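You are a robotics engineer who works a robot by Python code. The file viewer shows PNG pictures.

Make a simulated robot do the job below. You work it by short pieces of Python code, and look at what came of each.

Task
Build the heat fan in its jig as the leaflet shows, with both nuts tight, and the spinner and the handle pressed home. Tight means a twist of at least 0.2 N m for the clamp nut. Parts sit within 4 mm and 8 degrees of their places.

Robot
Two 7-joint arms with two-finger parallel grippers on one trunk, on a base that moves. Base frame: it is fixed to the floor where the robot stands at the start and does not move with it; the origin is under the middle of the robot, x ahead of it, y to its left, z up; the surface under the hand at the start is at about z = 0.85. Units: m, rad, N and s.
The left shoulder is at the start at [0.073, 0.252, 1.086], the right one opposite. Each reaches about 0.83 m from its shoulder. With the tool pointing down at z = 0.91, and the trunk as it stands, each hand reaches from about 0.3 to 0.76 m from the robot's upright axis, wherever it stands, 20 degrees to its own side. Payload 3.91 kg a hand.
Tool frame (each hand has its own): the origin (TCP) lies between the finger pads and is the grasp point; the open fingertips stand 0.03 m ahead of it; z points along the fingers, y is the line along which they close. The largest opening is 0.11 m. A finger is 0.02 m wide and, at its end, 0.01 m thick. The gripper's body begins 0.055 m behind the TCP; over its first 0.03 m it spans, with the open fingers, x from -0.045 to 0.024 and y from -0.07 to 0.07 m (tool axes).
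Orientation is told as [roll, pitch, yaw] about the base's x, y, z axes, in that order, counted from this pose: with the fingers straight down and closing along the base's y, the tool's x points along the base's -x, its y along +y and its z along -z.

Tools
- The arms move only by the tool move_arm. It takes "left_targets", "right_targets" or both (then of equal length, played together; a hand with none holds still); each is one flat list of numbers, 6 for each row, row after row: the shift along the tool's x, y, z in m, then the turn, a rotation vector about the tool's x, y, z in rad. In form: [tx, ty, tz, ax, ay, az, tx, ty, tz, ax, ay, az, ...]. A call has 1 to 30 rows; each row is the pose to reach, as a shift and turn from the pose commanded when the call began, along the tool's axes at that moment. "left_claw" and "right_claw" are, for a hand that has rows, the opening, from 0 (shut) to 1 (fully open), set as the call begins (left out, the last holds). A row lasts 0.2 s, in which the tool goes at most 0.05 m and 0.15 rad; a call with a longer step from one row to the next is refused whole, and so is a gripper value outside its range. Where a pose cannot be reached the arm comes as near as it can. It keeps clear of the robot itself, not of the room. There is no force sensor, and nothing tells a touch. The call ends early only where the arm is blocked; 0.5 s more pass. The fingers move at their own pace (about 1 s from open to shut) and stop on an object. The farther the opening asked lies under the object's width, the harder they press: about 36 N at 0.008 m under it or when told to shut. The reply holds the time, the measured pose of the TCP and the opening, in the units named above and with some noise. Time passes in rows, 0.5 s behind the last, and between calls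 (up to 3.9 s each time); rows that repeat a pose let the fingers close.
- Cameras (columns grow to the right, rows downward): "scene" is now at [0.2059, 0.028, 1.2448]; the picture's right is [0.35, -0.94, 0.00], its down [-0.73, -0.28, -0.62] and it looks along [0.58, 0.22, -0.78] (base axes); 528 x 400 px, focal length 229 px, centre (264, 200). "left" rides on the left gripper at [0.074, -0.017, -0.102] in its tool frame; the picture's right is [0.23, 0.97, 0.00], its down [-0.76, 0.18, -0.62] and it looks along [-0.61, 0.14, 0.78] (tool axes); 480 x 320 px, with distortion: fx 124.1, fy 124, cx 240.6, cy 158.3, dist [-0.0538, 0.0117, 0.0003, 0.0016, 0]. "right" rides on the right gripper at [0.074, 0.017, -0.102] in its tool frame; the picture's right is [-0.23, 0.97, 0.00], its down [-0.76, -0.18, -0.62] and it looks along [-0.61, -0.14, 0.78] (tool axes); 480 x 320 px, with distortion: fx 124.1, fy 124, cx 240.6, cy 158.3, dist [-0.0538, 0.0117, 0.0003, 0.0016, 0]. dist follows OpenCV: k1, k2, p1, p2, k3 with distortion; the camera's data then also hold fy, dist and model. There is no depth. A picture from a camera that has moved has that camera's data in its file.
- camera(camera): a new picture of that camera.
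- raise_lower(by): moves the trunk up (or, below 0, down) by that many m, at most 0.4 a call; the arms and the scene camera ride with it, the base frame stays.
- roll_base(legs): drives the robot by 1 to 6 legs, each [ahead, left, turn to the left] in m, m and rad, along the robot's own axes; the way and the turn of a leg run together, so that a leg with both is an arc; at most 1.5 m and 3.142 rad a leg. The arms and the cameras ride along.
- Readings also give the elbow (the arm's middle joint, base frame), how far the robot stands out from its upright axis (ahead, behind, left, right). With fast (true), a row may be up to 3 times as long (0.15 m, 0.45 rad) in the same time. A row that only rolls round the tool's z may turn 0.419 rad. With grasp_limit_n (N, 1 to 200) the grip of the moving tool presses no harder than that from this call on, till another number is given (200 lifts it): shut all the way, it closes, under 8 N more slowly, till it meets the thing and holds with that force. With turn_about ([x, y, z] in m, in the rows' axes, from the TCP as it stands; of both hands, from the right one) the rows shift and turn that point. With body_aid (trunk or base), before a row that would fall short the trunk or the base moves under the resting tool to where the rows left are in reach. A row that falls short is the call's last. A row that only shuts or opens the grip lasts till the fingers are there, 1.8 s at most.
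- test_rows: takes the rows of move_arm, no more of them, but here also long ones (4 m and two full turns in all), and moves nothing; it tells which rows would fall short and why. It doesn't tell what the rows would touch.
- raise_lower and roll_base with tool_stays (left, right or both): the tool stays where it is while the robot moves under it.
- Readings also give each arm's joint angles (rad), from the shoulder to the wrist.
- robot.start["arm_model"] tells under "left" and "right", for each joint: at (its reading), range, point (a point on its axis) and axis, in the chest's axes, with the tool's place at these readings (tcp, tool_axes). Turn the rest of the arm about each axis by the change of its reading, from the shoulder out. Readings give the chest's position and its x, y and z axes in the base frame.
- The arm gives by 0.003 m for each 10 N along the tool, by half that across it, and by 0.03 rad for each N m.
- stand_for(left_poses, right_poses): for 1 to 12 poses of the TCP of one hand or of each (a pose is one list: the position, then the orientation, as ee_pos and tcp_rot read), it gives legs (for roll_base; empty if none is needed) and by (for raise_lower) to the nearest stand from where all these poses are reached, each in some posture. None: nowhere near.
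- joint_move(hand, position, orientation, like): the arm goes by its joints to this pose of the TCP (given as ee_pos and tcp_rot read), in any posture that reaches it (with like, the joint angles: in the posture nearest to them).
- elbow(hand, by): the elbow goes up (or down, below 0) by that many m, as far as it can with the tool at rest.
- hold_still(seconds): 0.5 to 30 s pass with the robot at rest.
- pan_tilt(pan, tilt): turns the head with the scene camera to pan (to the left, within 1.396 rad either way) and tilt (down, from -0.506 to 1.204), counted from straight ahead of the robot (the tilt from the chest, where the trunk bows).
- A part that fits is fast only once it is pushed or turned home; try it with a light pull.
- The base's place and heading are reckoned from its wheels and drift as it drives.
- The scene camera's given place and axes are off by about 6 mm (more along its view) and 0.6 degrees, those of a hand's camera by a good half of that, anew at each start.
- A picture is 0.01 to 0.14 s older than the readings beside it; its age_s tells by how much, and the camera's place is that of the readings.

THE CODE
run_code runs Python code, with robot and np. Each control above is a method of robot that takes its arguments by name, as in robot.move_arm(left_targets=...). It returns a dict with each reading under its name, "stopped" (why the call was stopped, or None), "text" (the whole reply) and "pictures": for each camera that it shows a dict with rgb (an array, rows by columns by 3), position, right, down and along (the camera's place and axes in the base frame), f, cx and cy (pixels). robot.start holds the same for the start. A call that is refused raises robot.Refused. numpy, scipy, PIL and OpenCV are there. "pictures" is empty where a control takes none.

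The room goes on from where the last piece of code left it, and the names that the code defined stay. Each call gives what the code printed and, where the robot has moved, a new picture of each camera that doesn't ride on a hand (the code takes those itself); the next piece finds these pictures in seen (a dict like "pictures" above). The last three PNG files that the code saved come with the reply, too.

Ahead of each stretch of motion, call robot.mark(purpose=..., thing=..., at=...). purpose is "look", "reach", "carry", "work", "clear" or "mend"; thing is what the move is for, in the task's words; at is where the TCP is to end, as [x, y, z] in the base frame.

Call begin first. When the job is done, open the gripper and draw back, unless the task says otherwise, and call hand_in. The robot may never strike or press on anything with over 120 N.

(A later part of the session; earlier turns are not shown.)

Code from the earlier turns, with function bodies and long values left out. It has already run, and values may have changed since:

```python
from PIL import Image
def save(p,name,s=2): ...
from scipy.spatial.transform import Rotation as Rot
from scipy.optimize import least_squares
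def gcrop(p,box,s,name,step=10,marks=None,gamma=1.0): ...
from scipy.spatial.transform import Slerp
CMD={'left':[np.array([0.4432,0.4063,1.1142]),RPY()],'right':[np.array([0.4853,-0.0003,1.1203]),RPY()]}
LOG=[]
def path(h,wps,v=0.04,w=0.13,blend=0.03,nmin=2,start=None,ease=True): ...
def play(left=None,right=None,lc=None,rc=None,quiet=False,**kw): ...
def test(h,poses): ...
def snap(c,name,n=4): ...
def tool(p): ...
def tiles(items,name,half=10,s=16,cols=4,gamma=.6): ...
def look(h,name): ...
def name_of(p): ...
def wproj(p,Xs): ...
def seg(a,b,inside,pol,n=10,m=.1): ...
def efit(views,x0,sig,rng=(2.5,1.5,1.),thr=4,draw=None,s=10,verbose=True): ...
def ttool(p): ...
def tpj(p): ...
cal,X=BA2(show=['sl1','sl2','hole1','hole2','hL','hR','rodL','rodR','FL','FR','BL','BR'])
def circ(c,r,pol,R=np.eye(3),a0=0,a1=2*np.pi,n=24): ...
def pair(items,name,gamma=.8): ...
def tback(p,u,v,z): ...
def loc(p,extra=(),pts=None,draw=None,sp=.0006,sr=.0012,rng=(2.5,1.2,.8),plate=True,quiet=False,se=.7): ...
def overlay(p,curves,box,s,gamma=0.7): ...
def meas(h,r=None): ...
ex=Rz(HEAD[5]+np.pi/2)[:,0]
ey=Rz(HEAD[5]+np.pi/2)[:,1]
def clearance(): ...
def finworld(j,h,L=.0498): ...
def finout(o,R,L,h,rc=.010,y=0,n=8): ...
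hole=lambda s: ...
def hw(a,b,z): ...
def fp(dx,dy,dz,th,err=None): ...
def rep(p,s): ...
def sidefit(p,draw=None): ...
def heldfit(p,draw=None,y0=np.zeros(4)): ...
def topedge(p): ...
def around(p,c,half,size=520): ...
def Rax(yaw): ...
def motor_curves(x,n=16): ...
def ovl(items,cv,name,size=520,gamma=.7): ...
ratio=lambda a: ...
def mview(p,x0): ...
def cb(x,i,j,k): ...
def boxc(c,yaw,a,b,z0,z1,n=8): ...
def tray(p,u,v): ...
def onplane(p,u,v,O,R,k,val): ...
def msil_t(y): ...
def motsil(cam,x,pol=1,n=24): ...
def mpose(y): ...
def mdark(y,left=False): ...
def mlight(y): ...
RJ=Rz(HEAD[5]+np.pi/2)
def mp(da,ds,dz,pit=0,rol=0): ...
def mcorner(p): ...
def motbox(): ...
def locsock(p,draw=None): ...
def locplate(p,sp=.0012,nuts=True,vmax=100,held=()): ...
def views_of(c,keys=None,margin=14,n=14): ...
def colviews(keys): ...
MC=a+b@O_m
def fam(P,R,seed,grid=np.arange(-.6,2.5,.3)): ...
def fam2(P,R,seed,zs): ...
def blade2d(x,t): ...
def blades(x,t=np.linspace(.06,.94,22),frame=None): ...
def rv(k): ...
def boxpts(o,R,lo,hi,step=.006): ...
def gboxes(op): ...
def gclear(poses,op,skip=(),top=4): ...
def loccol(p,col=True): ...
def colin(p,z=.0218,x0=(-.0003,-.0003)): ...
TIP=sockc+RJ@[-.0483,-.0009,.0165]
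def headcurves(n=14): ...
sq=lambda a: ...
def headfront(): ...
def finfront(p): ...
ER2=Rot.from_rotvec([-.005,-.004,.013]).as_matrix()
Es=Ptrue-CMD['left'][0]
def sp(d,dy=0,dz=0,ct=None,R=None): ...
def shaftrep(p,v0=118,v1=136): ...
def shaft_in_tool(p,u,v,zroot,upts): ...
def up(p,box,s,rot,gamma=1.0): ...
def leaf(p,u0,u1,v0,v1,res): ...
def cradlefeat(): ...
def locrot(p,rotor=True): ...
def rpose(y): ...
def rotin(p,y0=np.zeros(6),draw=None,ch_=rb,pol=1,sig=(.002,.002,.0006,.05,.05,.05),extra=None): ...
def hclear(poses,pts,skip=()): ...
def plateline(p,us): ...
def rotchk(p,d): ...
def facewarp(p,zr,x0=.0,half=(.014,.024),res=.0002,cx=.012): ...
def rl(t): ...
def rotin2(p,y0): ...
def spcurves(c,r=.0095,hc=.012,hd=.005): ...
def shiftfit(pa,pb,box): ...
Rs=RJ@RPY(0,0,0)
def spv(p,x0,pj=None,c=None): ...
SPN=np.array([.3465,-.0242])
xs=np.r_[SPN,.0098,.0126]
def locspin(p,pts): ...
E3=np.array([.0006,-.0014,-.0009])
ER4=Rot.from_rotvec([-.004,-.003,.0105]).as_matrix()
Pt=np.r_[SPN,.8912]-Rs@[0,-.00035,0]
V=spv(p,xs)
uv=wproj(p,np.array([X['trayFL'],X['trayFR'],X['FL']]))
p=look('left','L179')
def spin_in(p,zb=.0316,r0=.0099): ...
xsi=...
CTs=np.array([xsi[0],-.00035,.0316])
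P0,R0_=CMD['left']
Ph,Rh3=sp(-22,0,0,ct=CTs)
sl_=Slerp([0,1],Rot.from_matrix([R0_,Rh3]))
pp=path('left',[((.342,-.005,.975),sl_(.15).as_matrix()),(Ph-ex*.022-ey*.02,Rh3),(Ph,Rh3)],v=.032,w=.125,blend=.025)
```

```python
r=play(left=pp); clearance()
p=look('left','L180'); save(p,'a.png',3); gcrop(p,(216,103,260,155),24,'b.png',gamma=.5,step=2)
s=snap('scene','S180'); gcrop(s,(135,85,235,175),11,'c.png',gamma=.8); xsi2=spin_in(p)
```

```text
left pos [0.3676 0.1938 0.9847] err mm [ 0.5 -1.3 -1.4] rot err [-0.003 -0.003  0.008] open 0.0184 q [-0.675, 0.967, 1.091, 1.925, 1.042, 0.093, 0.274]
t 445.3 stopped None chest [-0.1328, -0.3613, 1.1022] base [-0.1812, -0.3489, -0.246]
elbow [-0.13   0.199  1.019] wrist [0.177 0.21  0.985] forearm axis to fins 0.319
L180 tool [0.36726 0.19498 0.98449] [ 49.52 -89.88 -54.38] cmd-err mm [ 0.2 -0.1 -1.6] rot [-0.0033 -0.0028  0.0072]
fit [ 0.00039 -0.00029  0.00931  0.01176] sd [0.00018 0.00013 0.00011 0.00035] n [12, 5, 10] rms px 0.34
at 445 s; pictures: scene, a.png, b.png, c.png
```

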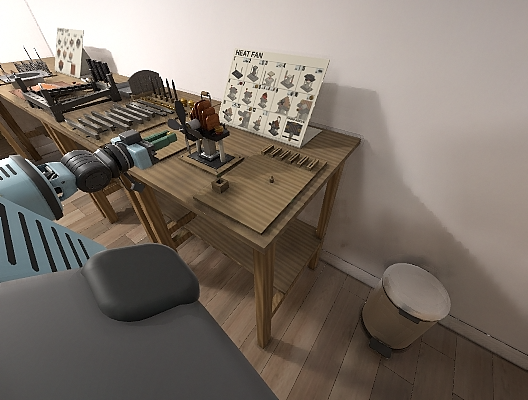

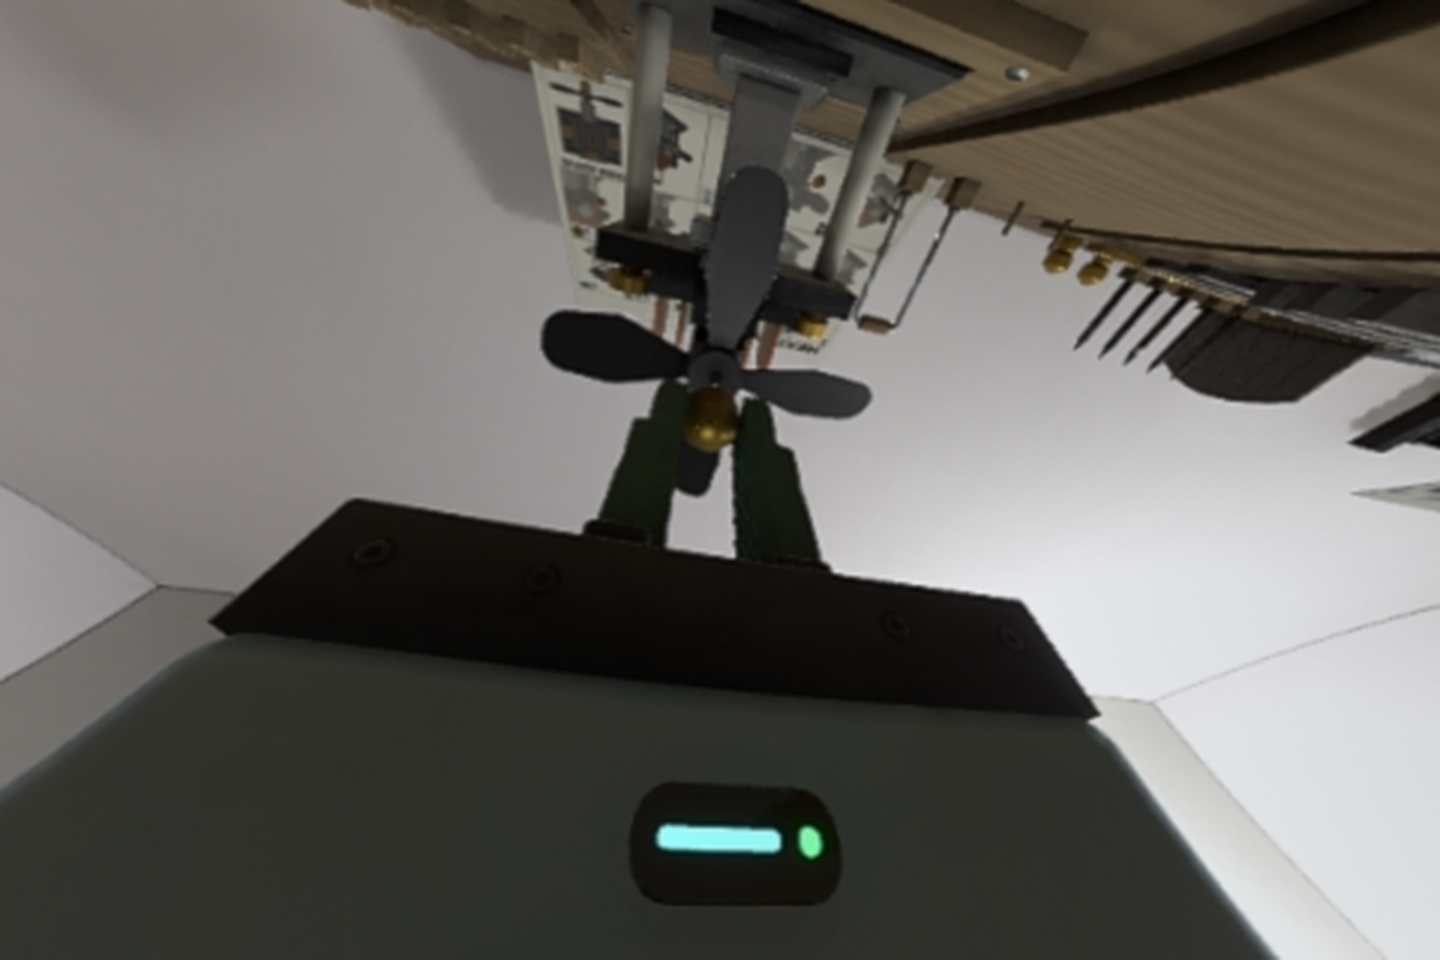

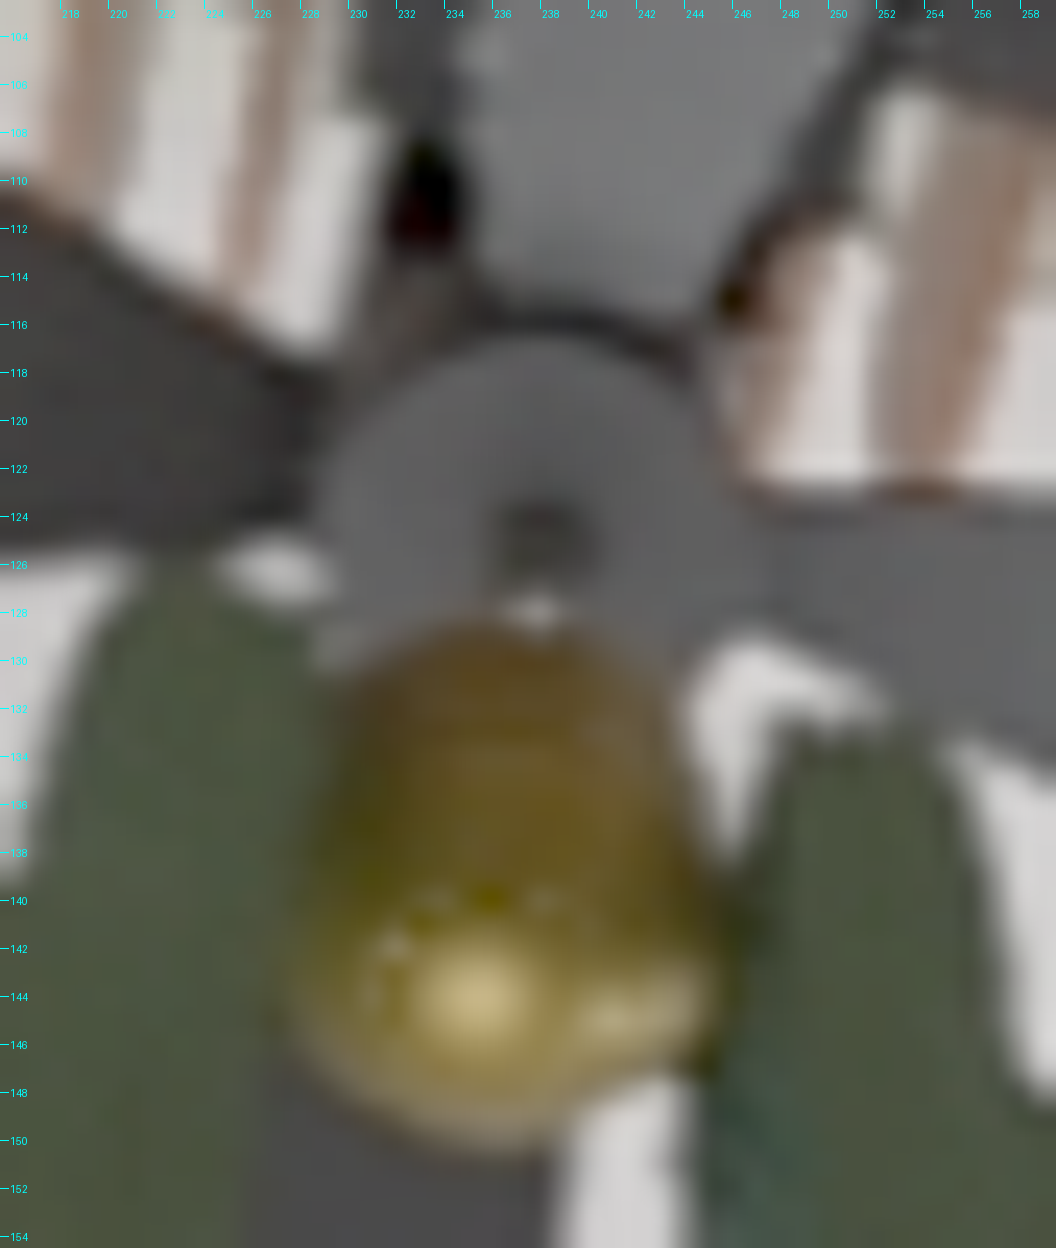

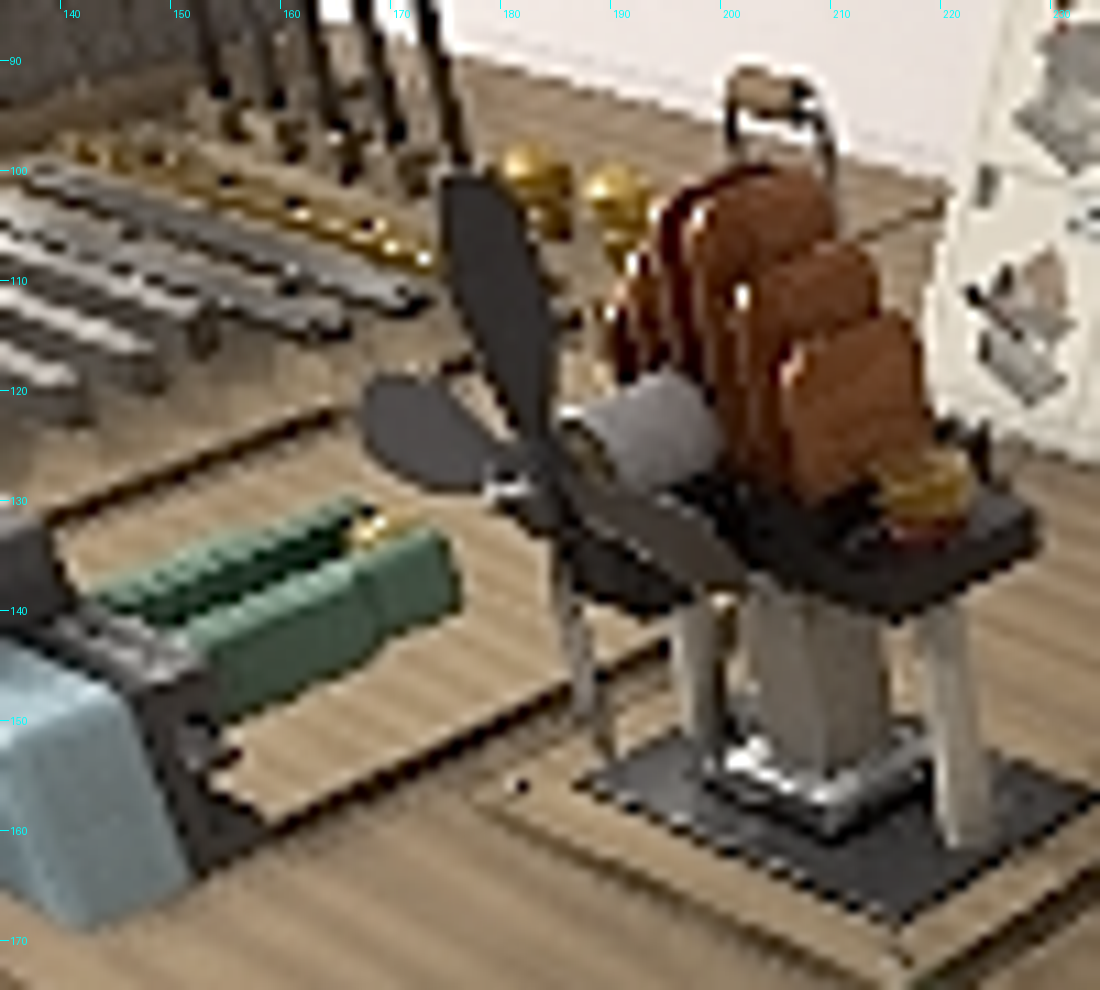

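```python
p=L180
print('direct',tback(p,238.0,125.0,.0673)*1e3)
xh=efit([(p,'g',lambda x:circ([x[0],x[1],.0673],x[2],-1,a0=-.9,a1=.5,n=12),tpj(p)),(p,'g',lambda x:circ([x[0],x[1],.0673],.003,1,a0=-1.6,a1=1.6,n=10),tpj(p))],[0,0,.013],[.002,.002,.0003],rng=(1.5,1,1),thr=1)
def earmodel(b):
    E=[seg(hw(a0,-.029,-b),hw(a1,-.029,-b),hw((a0+a1)/2,-.029,-.004),1,5) for a0,a1 in ((-.068,-.064),(.064,.068))]
    E+=[seg(hw(s_*(.0695-b),-.029,-.013),hw(s_*(.0695-b),-.029,-.003),hw(s_*.066,-.029,-.007),1,7) for s_ in (-1,1)]
    E+=[seg(hw(a0,-.029,.0107-b),hw(a1,-.029,.0107-b),hw((a0+a1)/2,-.029,.006),1,4) for a0,a1 in ((.0235,.030),)]
    M=np.vstack(E); t=M[:,3:6]-M[:,:3]; t/=np.linalg.norm(t,axis=1)[:,None]; v=M[:,6:9]-M[:,:3]; v-=t*(v*t).sum(1)[:,None]; M[:,6:9]=M[:,:3]+v; return M
def earloc(p,b=.0018,draw=None,x0=(0,0,0,0)):
    a,R=p['cmd']['left']; a=a+Es; R=ER2@R
    R=Rot.from_rotvec((Rot.from_matrix(tool(p)[1]@R.T).as_rotvec()+Rot.from_matrix(meas('left',p['read'])[1]@R.T).as_rotvec())/2).as_matrix()@R
    def pj(x,Xs): return tpj(p)(0,(Xs-a-RJ@x[:3])@(Rot.from_rotvec(ex*x[3]).as_matrix()@R))
    x=efit([(p,'g',lambda x:earmodel(b),pj)],x0,[.003,.003,.003,.003],rng=(2,1.2,1),thr=4,draw=draw,verbose=False)
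    Rt=Rot.from_rotvec(ex*x[3]).as_matrix()@R; tip=(TIP+ex*.0016-a-RJ@x[:3])@Rt; print(name_of(p),'offset',np.round(x[:3]*1e3,2),'%.4f'%x[3],'tip in tool',np.round(tip*1e3,2)); return tip
for q in (L161,L162,L163,L164,L165): earloc(q)
earloc(L180,draw='a.png')
```

```text
direct [-1.67649  1.0053  67.3    ]
fit [-0.00207  0.00126  0.0121 ] sd [0.00017 0.00014 0.00019] n [12, 10] rms px 0.15
L161 offset [ 4.67  0.73 -1.47] 0.0025 tip in tool [ 1.76  0.62 36.74]
L162 offset [ 4.61  1.47 -1.25] 0.0001 tip in tool [-1.81 -1.69 30.6 ]
L163 offset [ 3.58  1.41 -1.48] 0.0014 tip in tool [-2.3  -1.61 24.03]
L164 offset [ 2.9   2.06 -1.23] 0.0018 tip in tool [-2.1  -2.67 -4.48]
L165 offset [-0.08 -0.01  0.36] 0.0003 tip in tool [-0.49 -0.54 -0.41]
L180 offset [ 4.35  1.4  -0.  ] 0.0000 tip in tool [ 0.   -1.48 50.86]
at 445 s; pictures: a.png
```

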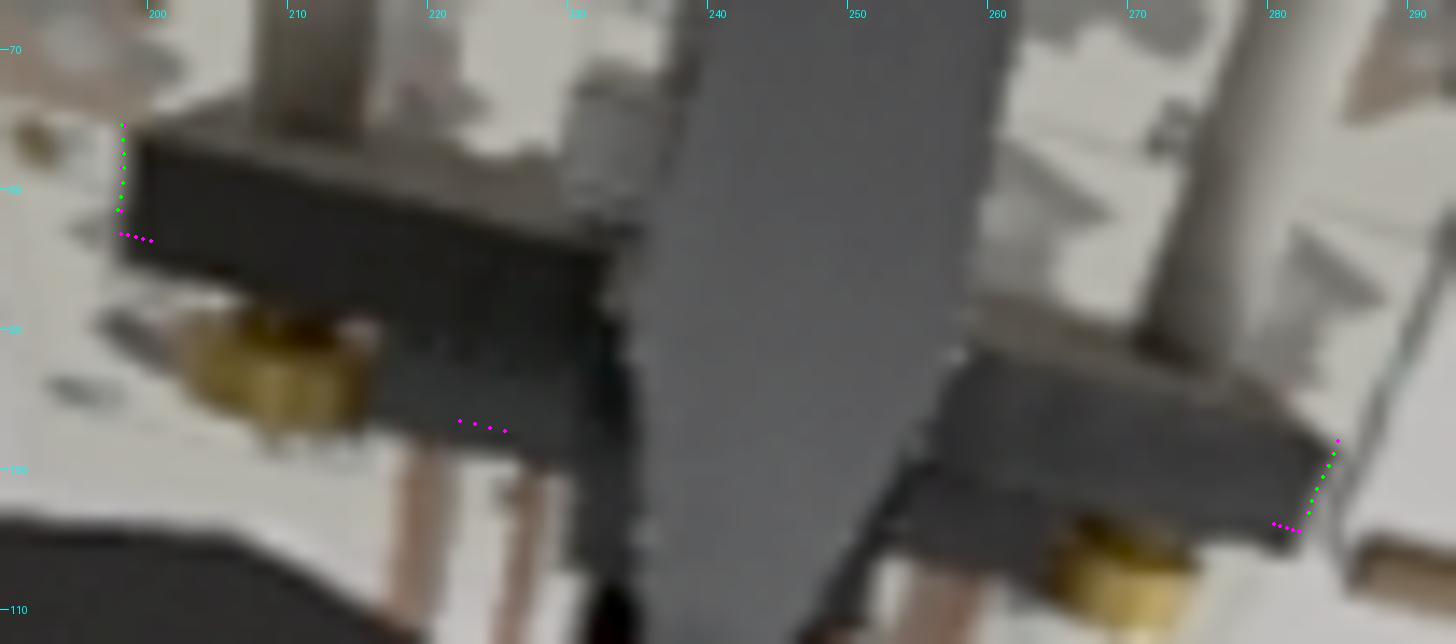

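```python
import inspect
save(L180,'a.png',3)
print(tpj(L180)(0,[[0,-.00035,.0316],[0,-.00035,.0316+.0236],[0,-.00035,.0673],[-.0019,.0011,.0673]]))
gcrop(L180,(200,100,290,200),12,'b.png',gamma=.7)
```

```text
[[236.64108 136.26668]
 [237.10333 127.43662]
 [237.30205 123.6684 ]
 [238.03161 125.16287]]
at 445 s; pictures: a.png, b.png
```

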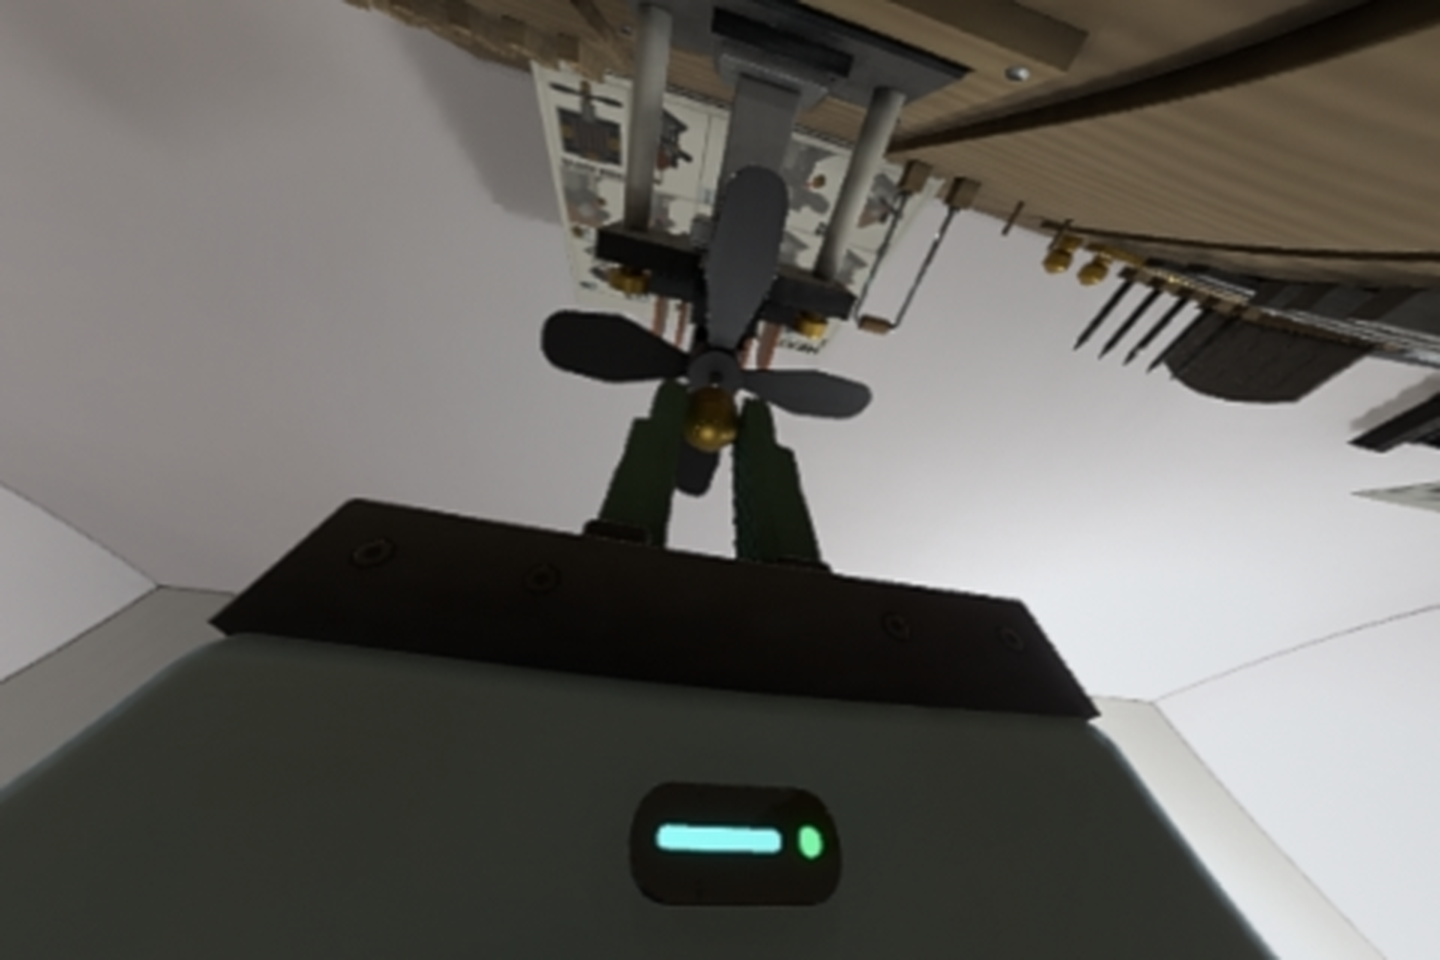

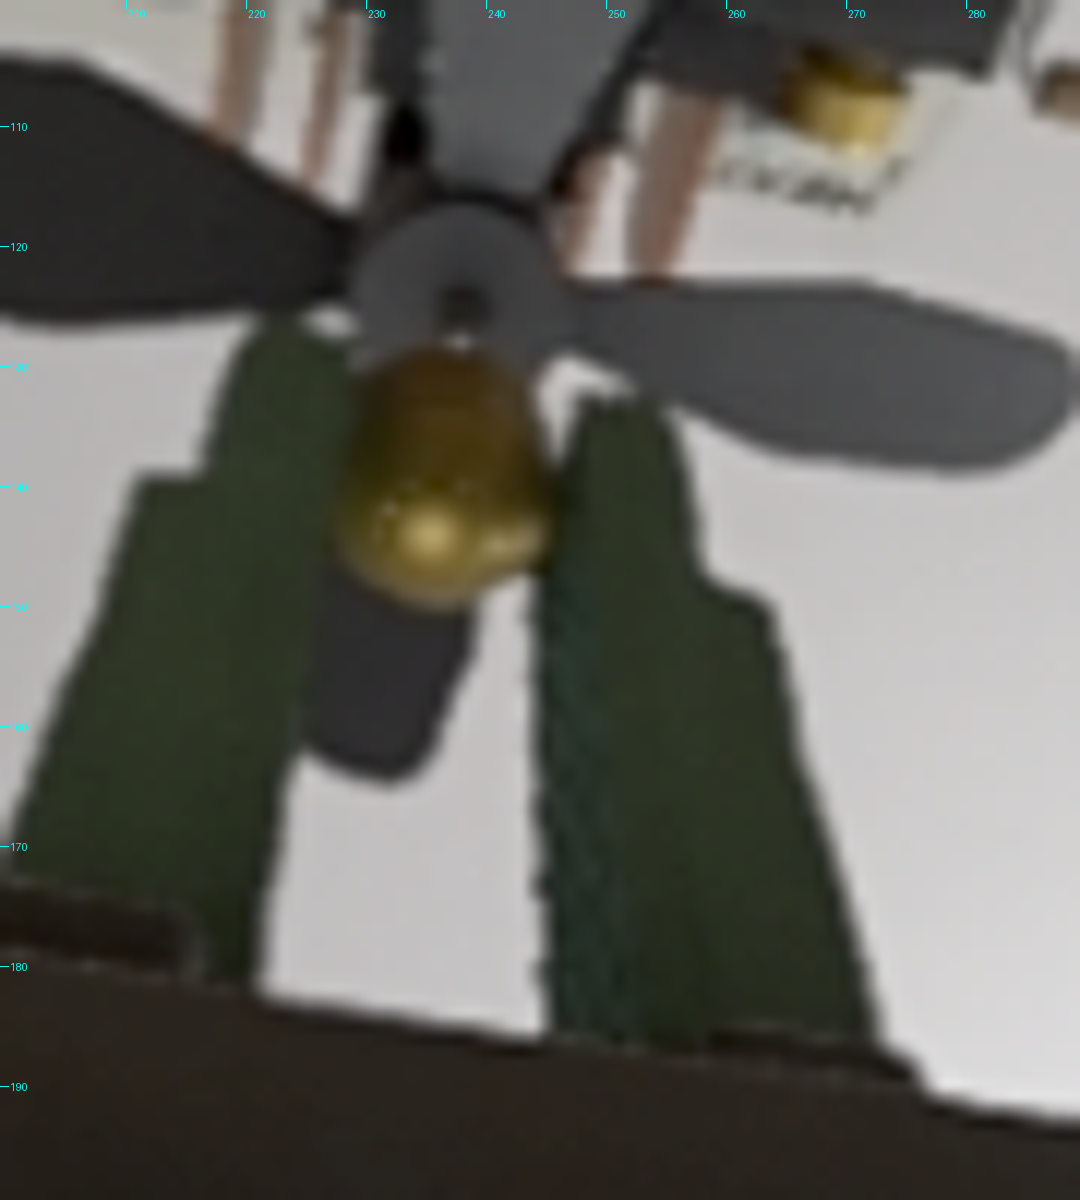

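```python
robot.mark(purpose='carry',thing='spinner',at=[float(v) for v in sp(13.7,1.4,1.9,ct=CTs)[0]])
r=play(left=path('left',[sp(-12,1.4,1.9,ct=CTs),sp(-4,1.3,1.9,ct=CTs)],v=.006))
look('left','L181'); snap('scene','S181')
gcrop(L181,(205,100,275,165),15,'b.png',gamma=.7)
zh=.0316+(13.7+4)/1000
print(tpj(L181)(0,[[0,-.00035,.0316],[0,-.00035,zh]]))
```

```text
left pos [0.384  0.194  0.9861] err mm [-1.1 -1.  -1.9] rot err [-0.004 -0.002  0.007] open 0.0184 q [-0.614, 1.009, 1.059, 1.887, 1.045, 0.066, 0.267]
t 446.6 stopped None chest [-0.1329, -0.3614, 1.1022] base [-0.1812, -0.3489, -0.246]
L181 tool [0.38616 0.19481 0.98753] [-36.49 -89.83  31.63] cmd-err mm [ 1.  -0.2 -0.4] rot [-0.0066 -0.0015  0.0071]
[[236.64108 136.26668]
 [236.99782 129.44395]]
at 447 s; pictures: scene, b.png
```

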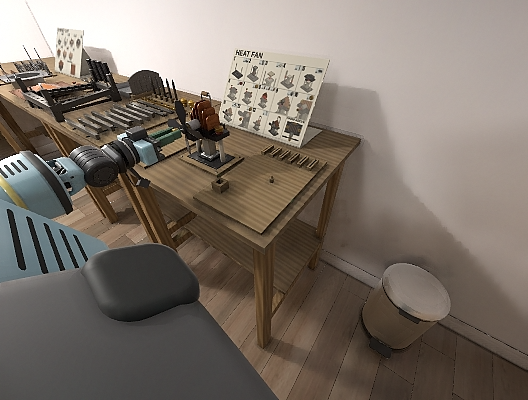

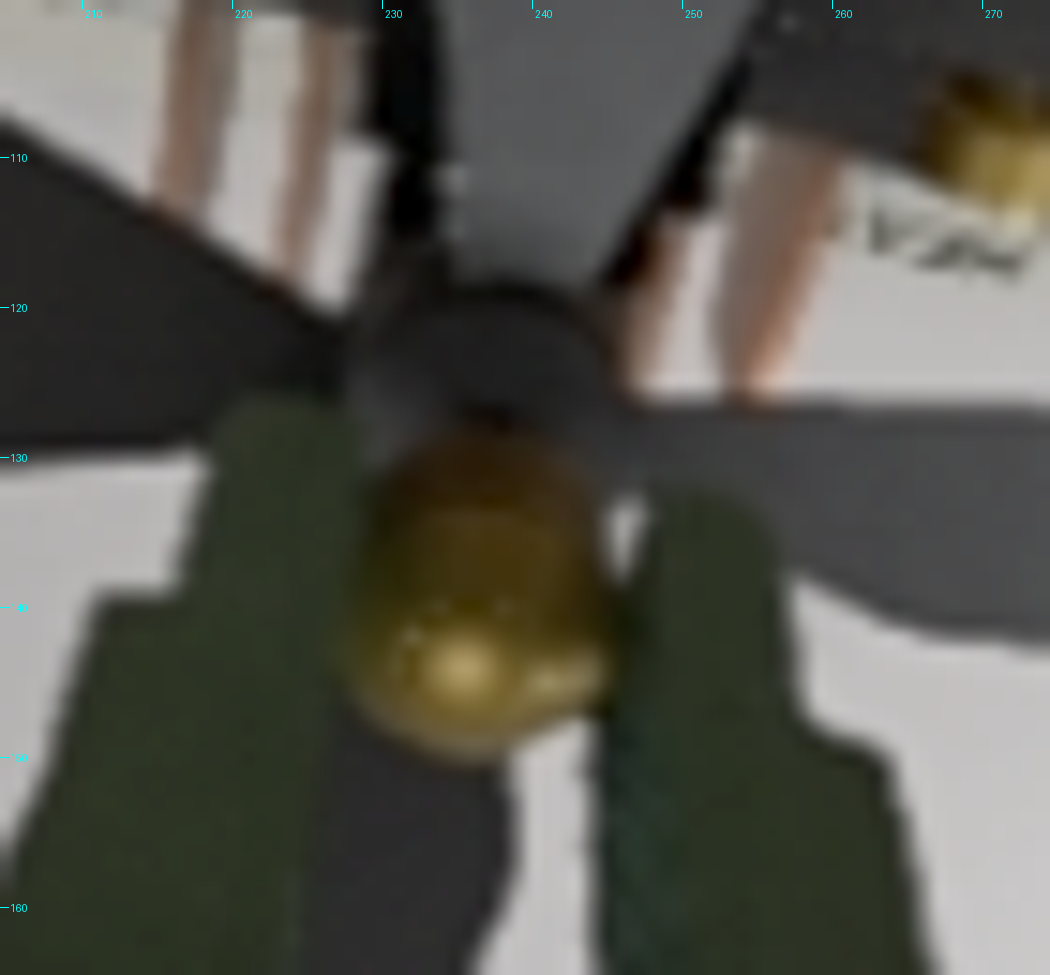

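```python
def stretch(p,box,s,lo,hi,name,marks=None):
    q=dict(p); q['rgb']=(np.clip((p['rgb'].astype(float)-lo)/(hi-lo),0,1)*255).astype(np.uint8); gcrop(q,box,s,name,step=5,marks=marks)
p=snap('left','L181b',12)
zh=.0316+(13.7+4)/1000
mk=tpj(p)(0,np.vstack([circ([0,-.00035,zh],.0121,1,n=24)[:,:3],circ([0,-.00035,zh],.002,1,n=10)[:,:3]]))
stretch(p,(222,112,254,142),32,0,45,'a.png',mk)
zh0=.0673
mk=tpj(L180)(0,np.vstack([circ([-.0019,.0011,zh0],.0121,1,n=24)[:,:3],circ([-.0019,.0011,zh0],.002,1,n=10)[:,:3]]))
stretch(L180,(222,108,254,138),32,0,60,'b.png',mk)
```

```text
at 447 s; pictures: a.png, b.png
```

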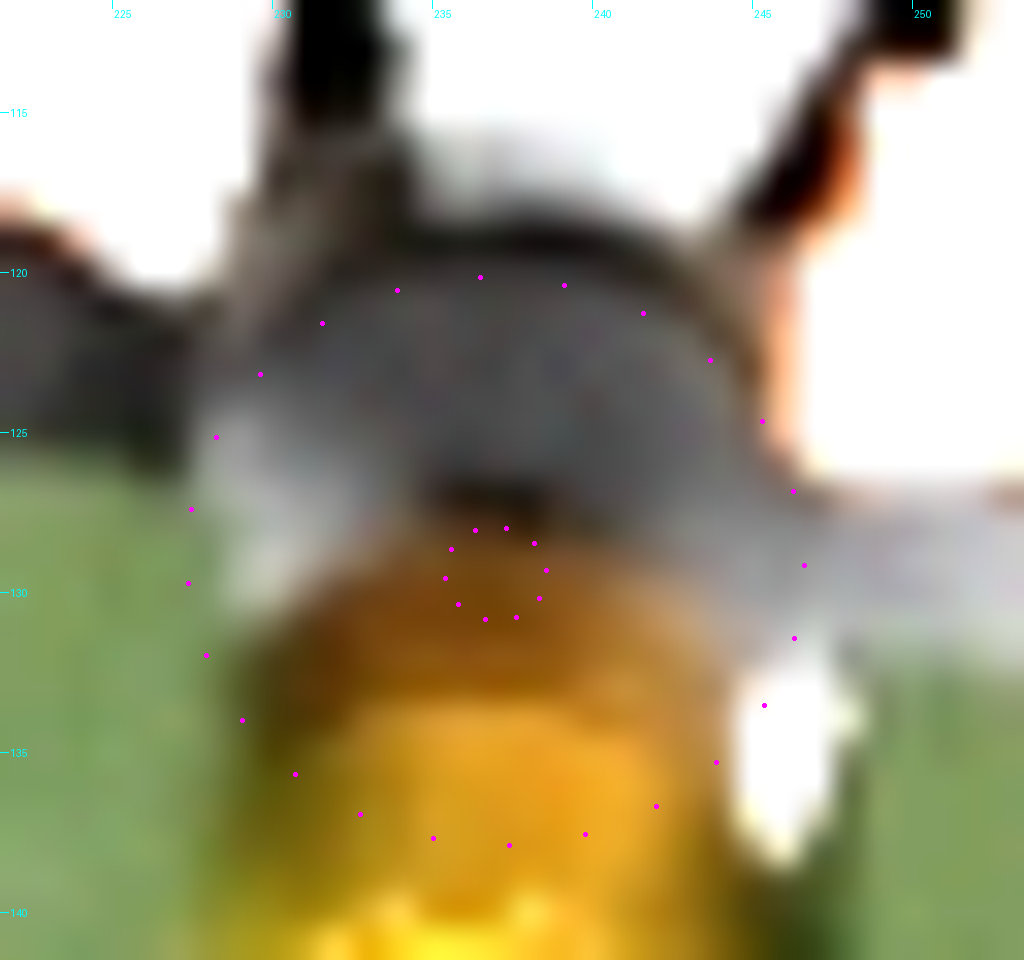

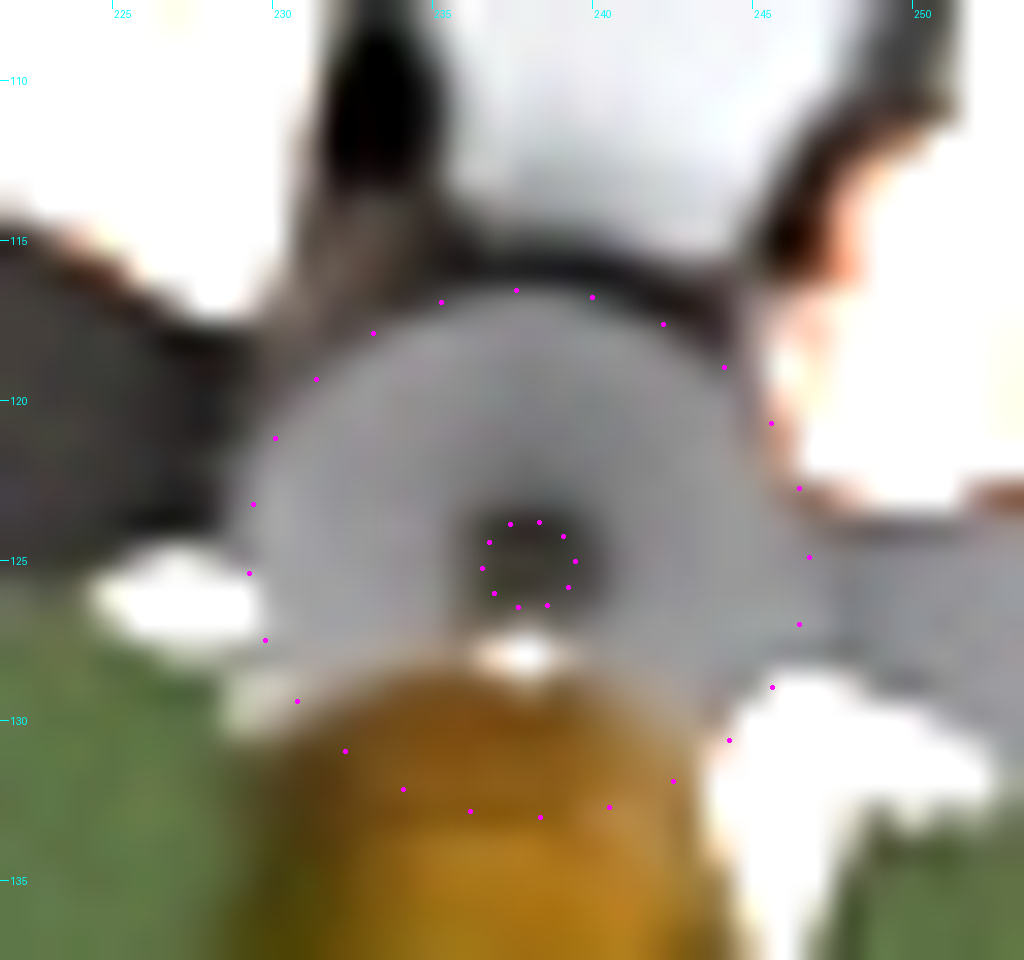

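```python
def hubfit(p,zh,x0,a=.9,dr=None):
    return efit([(p,lambda a:a.mean(2)*4,lambda x:circ([x[0],x[1],zh],x[2],-1,a0=-a,a1=a,n=16),tpj(p)),(p,lambda a:a.mean(2)*4,lambda x:circ([x[0],x[1],zh],x[3],1,a0=-.7,a1=.7,n=6),tpj(p))],x0+[.0121,.0026],[.002,.002,.00005,.00005],rng=(1.5,1,1),thr=1.5,draw=dr)
hubfit(L180,.0673,[-.0019,.0011],.8,'a.png'); hubfit(L181b,zh,[0,-.00035],.8,'b.png')
hubfit(L180,.0673,[-.0019,.0011],.5); hubfit(L181b,zh,[0,-.00035],.5)
# relative motion from blade outline
from scipy.ndimage import map_coordinates
def relmove(pa,pb,ca,za,zb,rmin=.016,rmax=.06):
    g=np.array([[x,y] for x in np.arange(-.06,.06,.001) for y in np.arange(-.08,.08,.001)])
    rr=np.hypot(*g.T); g=g[(rr>rmin)&(rr<.085)&((np.abs(g[:,0])<.02)&(np.abs(g[:,1])>.03))]
    ua=tpj(pa)(0,np.c_[g+ca,np.full(len(g),za)]); A=pa['rgb'].astype(float).mean(2);B=pb['rgb'].astype(float).mean(2)
    A=np.clip(A,70,130);B=np.clip(B,70,130)
    va=map_coordinates(A,ua[:,::-1].T,order=1)
    def f(x):
        c,s=np.cos(x[3]),np.sin(x[3]); ub=tpj(pb)(0,np.c_[g@np.array([[c,s],[-s,c]])+x[:2],np.full(len(g),x[2])]); return np.r_[(map_coordinates(B,ub[:,::-1].T,order=1)-va)/10,(x[2]-zb)/.00002]
    so=least_squares(f,[0,-.00035,zb,0],x_scale=[.001,.001,.001,.01],loss='cauchy',diff_step=None); print(so.x,so.cost)
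relmove(L180,L181b,np.array([-.0019,.0011]),.0673+.004,zh+.004)
print(ttool(L180)[0],tool(L180)[0],tool(L181)[0],tool(L181b)[0])
for p in (L180,L181b):
    a,R=tool(p); print(R.T@(TIP+RJ@[.0137,0,0]-a))
```

```text
fit [-0.0021   0.00076  0.01206  0.00263] sd [0.00011 0.00023 0.00006 0.00006] n [16, 6] rms px 0.33
fit [ 0.00067 -0.00039  0.01199  0.0027 ] sd [0.00015 0.00022 0.00011 0.00011] n [15, 6] rms px 0.44
fit [-0.00199  0.00094  0.01207  0.00263] sd [0.0001  0.00025 0.00005 0.00005] n [16, 6] rms px 0.16
fit [ 0.00067 -0.00033  0.01201  0.0027 ] sd [0.00013 0.00028 0.00009 0.00011] n [16, 6] rms px 0.41
[ 0.00051 -0.00024  0.0538  -0.00142] 165.89699530748612
[0.36726 0.19498 0.98449] [0.36726 0.19498 0.98449] [0.38616 0.19481 0.98753] [0.38616 0.19481 0.98753]
[-0.00469 -0.00168  0.06691]
[-0.00167 -0.00312  0.04807]
at 447 s; pictures: a.png, b.png
```

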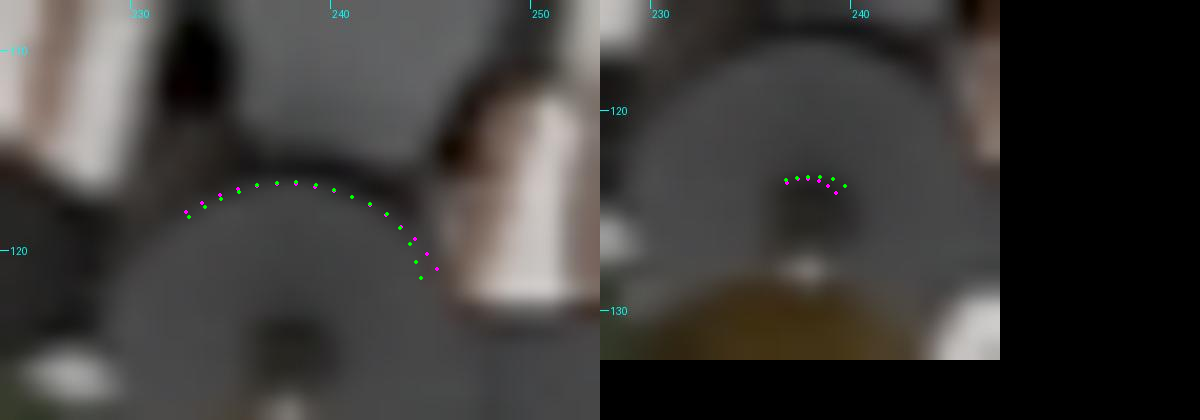

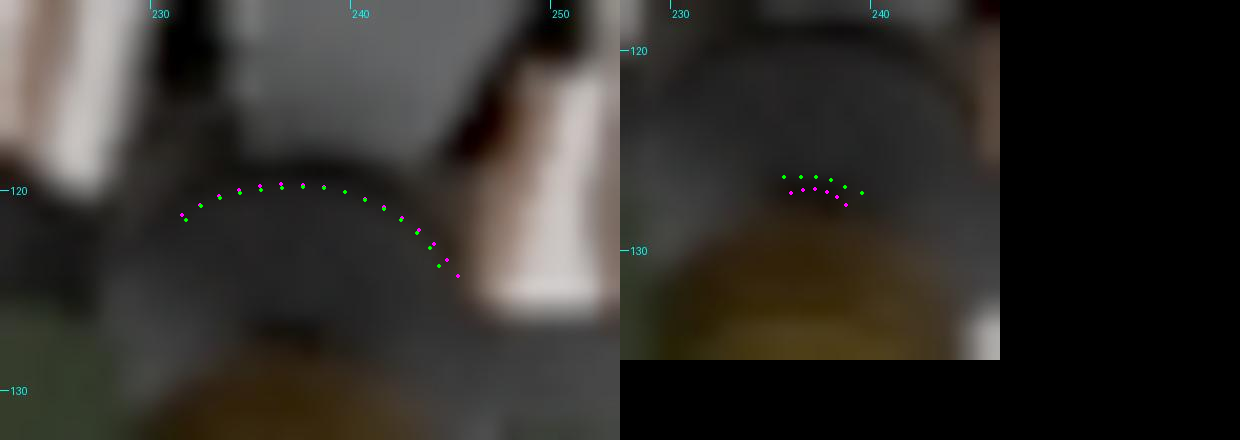

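```python
robot.mark(purpose='work',thing='spinner',at=[float(v) for v in sp(13.7,1.,1.3,ct=CTs)[0]])
r=play(left=[sp(d,1.3-.02*(d+4),1.3,ct=CTs) for d in (-2,-.5,1,2.5,4,5)])
look('left','L182'); snap('scene','S182')
zh=.0316+(13.7-5)/1000
mk=tpj(L182)(0,np.vstack([circ([0,-.00035,zh],.0121,1,n=24)[:,:3],circ([0,-.00035,.0316],.0099,1,n=24)[:,:3]]))
stretch(L182,(218,112,258,156),24,0,70,'a.png',mk)
relmove(L181b,L182,np.array([.0006,-.00033]),.0493+.004,zh+.004)
spin_in(L181b); spin_in(L182)
```

```text
left pos [0.3915 0.1951 0.9877] err mm [-2.6  1.   0.3] rot err [-0.005 -0.008  0.009] open 0.0184 q [-0.586, 1.026, 1.04, 1.868, 1.047, 0.063, 0.265]
t 448.2 stopped None chest [-0.1338, -0.3619, 1.1027] base [-0.1813, -0.3489, -0.246]
L182 tool [0.39246 0.19551 0.98793] [-140.54  -89.89  135.74] cmd-err mm [-1.6  1.4  0.6] rot [-0.0064 -0.0054  0.0082]
[ 0.0006  -0.00173  0.04711 -0.00533] 185.9221692390845
fit [-0.00033 -0.00043  0.00935  0.0105 ] sd [0.00022 0.00014 0.0001  0.00039] n [12, 8, 9] rms px 0.40
fit [-0.00024 -0.00035  0.00926  0.01065] sd [0.00021 0.00014 0.00011 0.00038] n [12, 7, 9] rms px 0.46
at 448 s; pictures: scene, a.png
```

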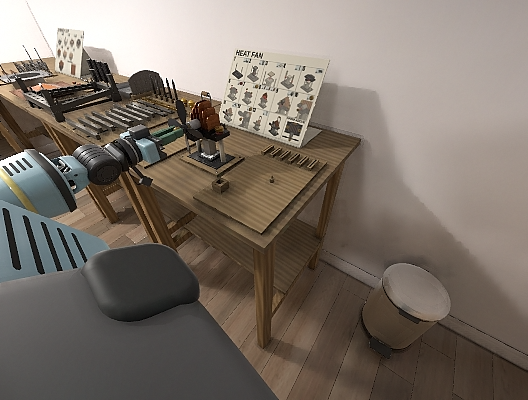

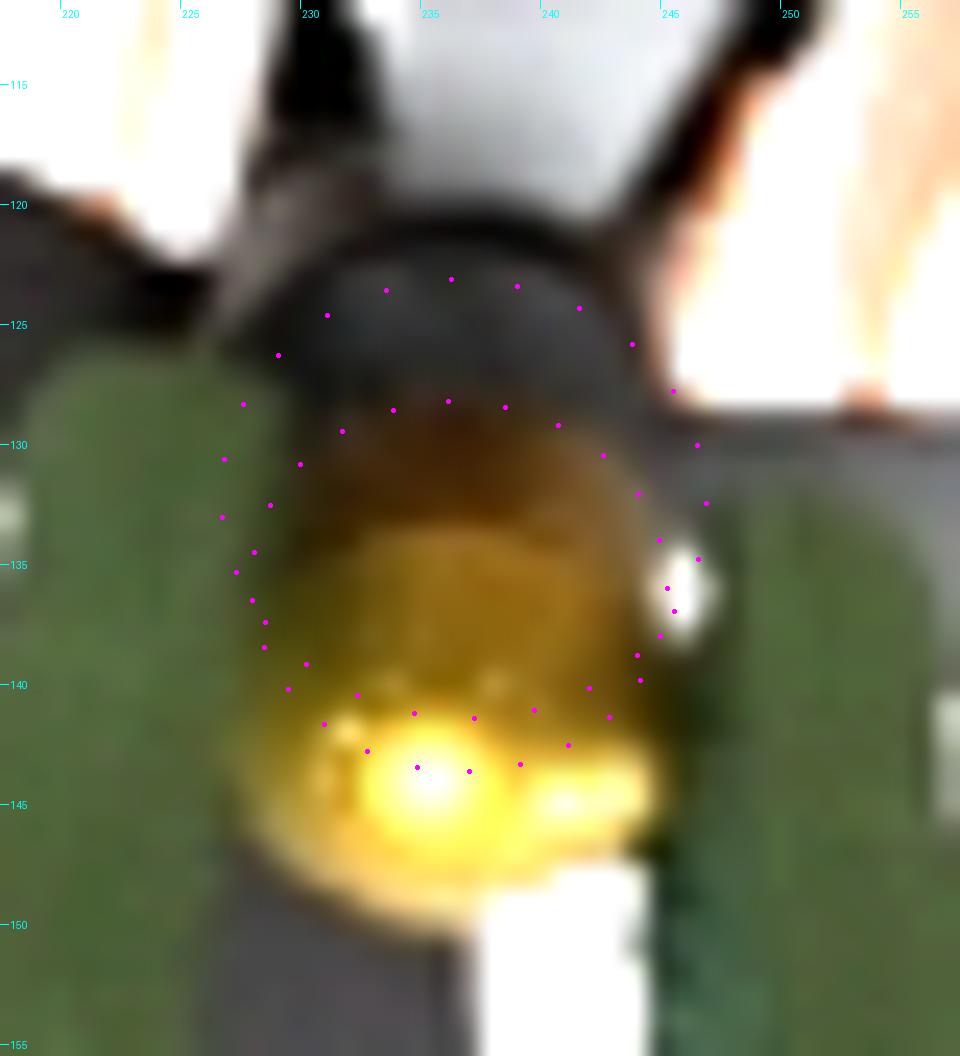

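```python
snap('left','L182b',12)
hubfit(L182b,.0431,[.0006,-.0015],.5)
hubfit(L182b,.0431,[.0006,-.0015],.8)
relmove(L181b,L182b,np.array([.0006,-.00033]),.0493+.004,.047)
relmove(L180,L182b,np.array([-.0020,.0010]),.0673+.004,.047)
print(shiftfit(S181,S182,(190,90,230,140)))
A=Image.new('RGB',(1600,1000))
for i,p in enumerate((L181b,L182b)):
    gcrop(p,(190,70,290,195),8,'t.png',gamma=.6); A.paste(Image.open('t.png'),(800*i,0))
A.save('a.png')
import os; os.remove('t.png')
for q in LOG[-4:]:
    print(q[0]['left'][0],q[1]['left_ee_pos'],q[1]['left_tcp_rot'],q[1]['left_joint angles'])
```

```text
fit [ 0.00032 -0.00131  0.01202  0.00269] sd [0.00012 0.00027 0.00009 0.00009] n [16, 6] rms px 0.35
fit [ 0.00031 -0.00105  0.012    0.00269] sd [0.00014 0.00024 0.0001  0.00009] n [14, 6] rms px 0.44
[ 0.00067 -0.00176  0.047   -0.00554] 181.785223238255
[ 0.00054 -0.00175  0.04749 -0.00855] 214.4389274295571
(array([0.19, 0.09], dtype=float32), 0.994)
[ 0.34523 -0.02315  0.9116 ] [0.346, -0.0277, 0.9115] [-0.002, -0.004, -0.084] [-0.909, 1.742, 1.454, 1.946, 1.595, -1.571, 0.707]
[0.36708 0.19511 0.98608] [0.3669, 0.1911, 0.9847] [1.094, -1.569, -1.178] [-0.675, 0.967, 1.091, 1.925, 1.042, 0.093, 0.274]
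[0.38513 0.19498 0.98798] [0.3833, 0.1913, 0.9861] [0.207, -1.569, -0.292] [-0.614, 1.009, 1.059, 1.887, 1.045, 0.066, 0.267]
[0.39408 0.19409 0.98738] [0.3908, 0.1924, 0.9877] [3.117, -1.567, 3.083] [-0.586, 1.026, 1.04, 1.868, 1.047, 0.063, 0.265]
at 448 s; pictures: a.png
```

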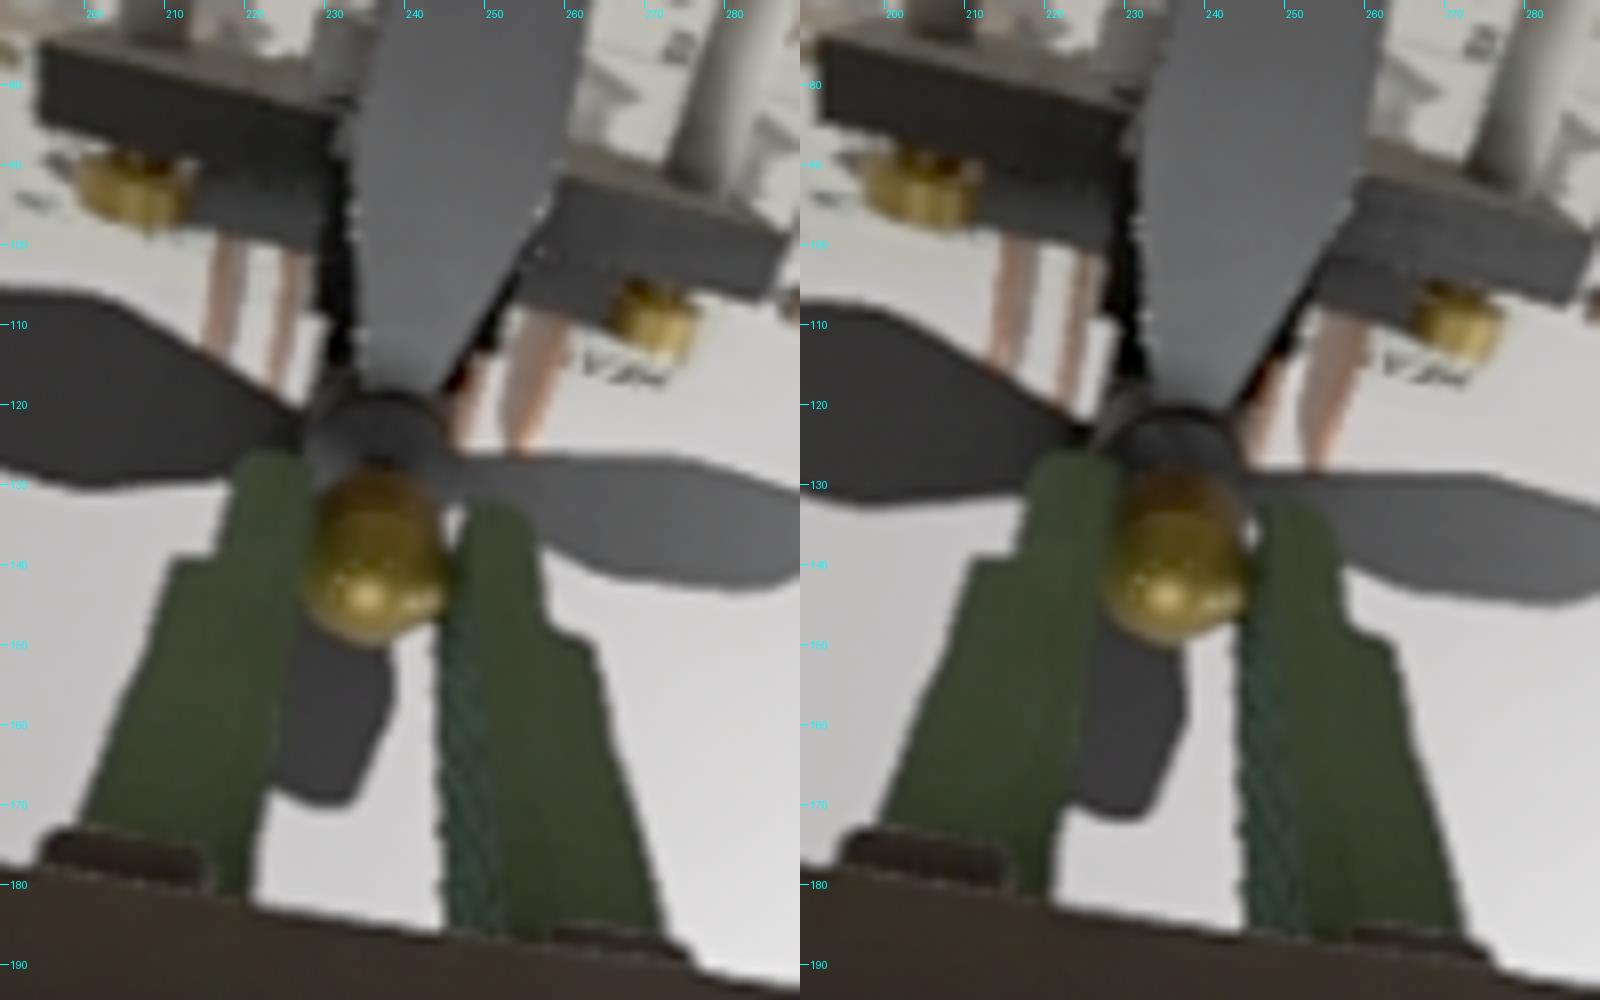

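```python
r=play(left=[sp(d,dy,1.15,ct=CTs) for d,dy in ((3.6,.8),(3.0,.4),(3.0,.1),(3.0,-.1))])
look('left','L183'); snap('left','L183b',10)
relmove(L181b,L183b,np.array([.0006,-.00033]),.0493+.004,.047)
hubfit(L183b,.0431,[.0006,-.0005],.5)
```

```text
left pos [0.3904 0.1928 0.9877] err mm [-1.6 -0.2  0.5] rot err [-0.005 -0.007  0.011] open 0.0184 q [-0.578, 1.019, 1.037, 1.874, 1.044, 0.054, 0.26]
t 449.0 stopped None chest [-0.1323, -0.3601, 1.1026] base [-0.1812, -0.3489, -0.246]
L183 tool [0.39197 0.19315 0.9884 ] [ 81.91 -89.91 -86.68] cmd-err mm [-0.   0.1  1.2] rot [-0.0035 -0.0039  0.0087]
[ 0.00037 -0.00042  0.047   -0.00147] 164.59907481197789
fit [-0.00008 -0.0007   0.01205  0.00265] sd [0.00011 0.00031 0.00006 0.00006] n [16, 4] rms px 0.41
at 449 s; pictures: scene
```

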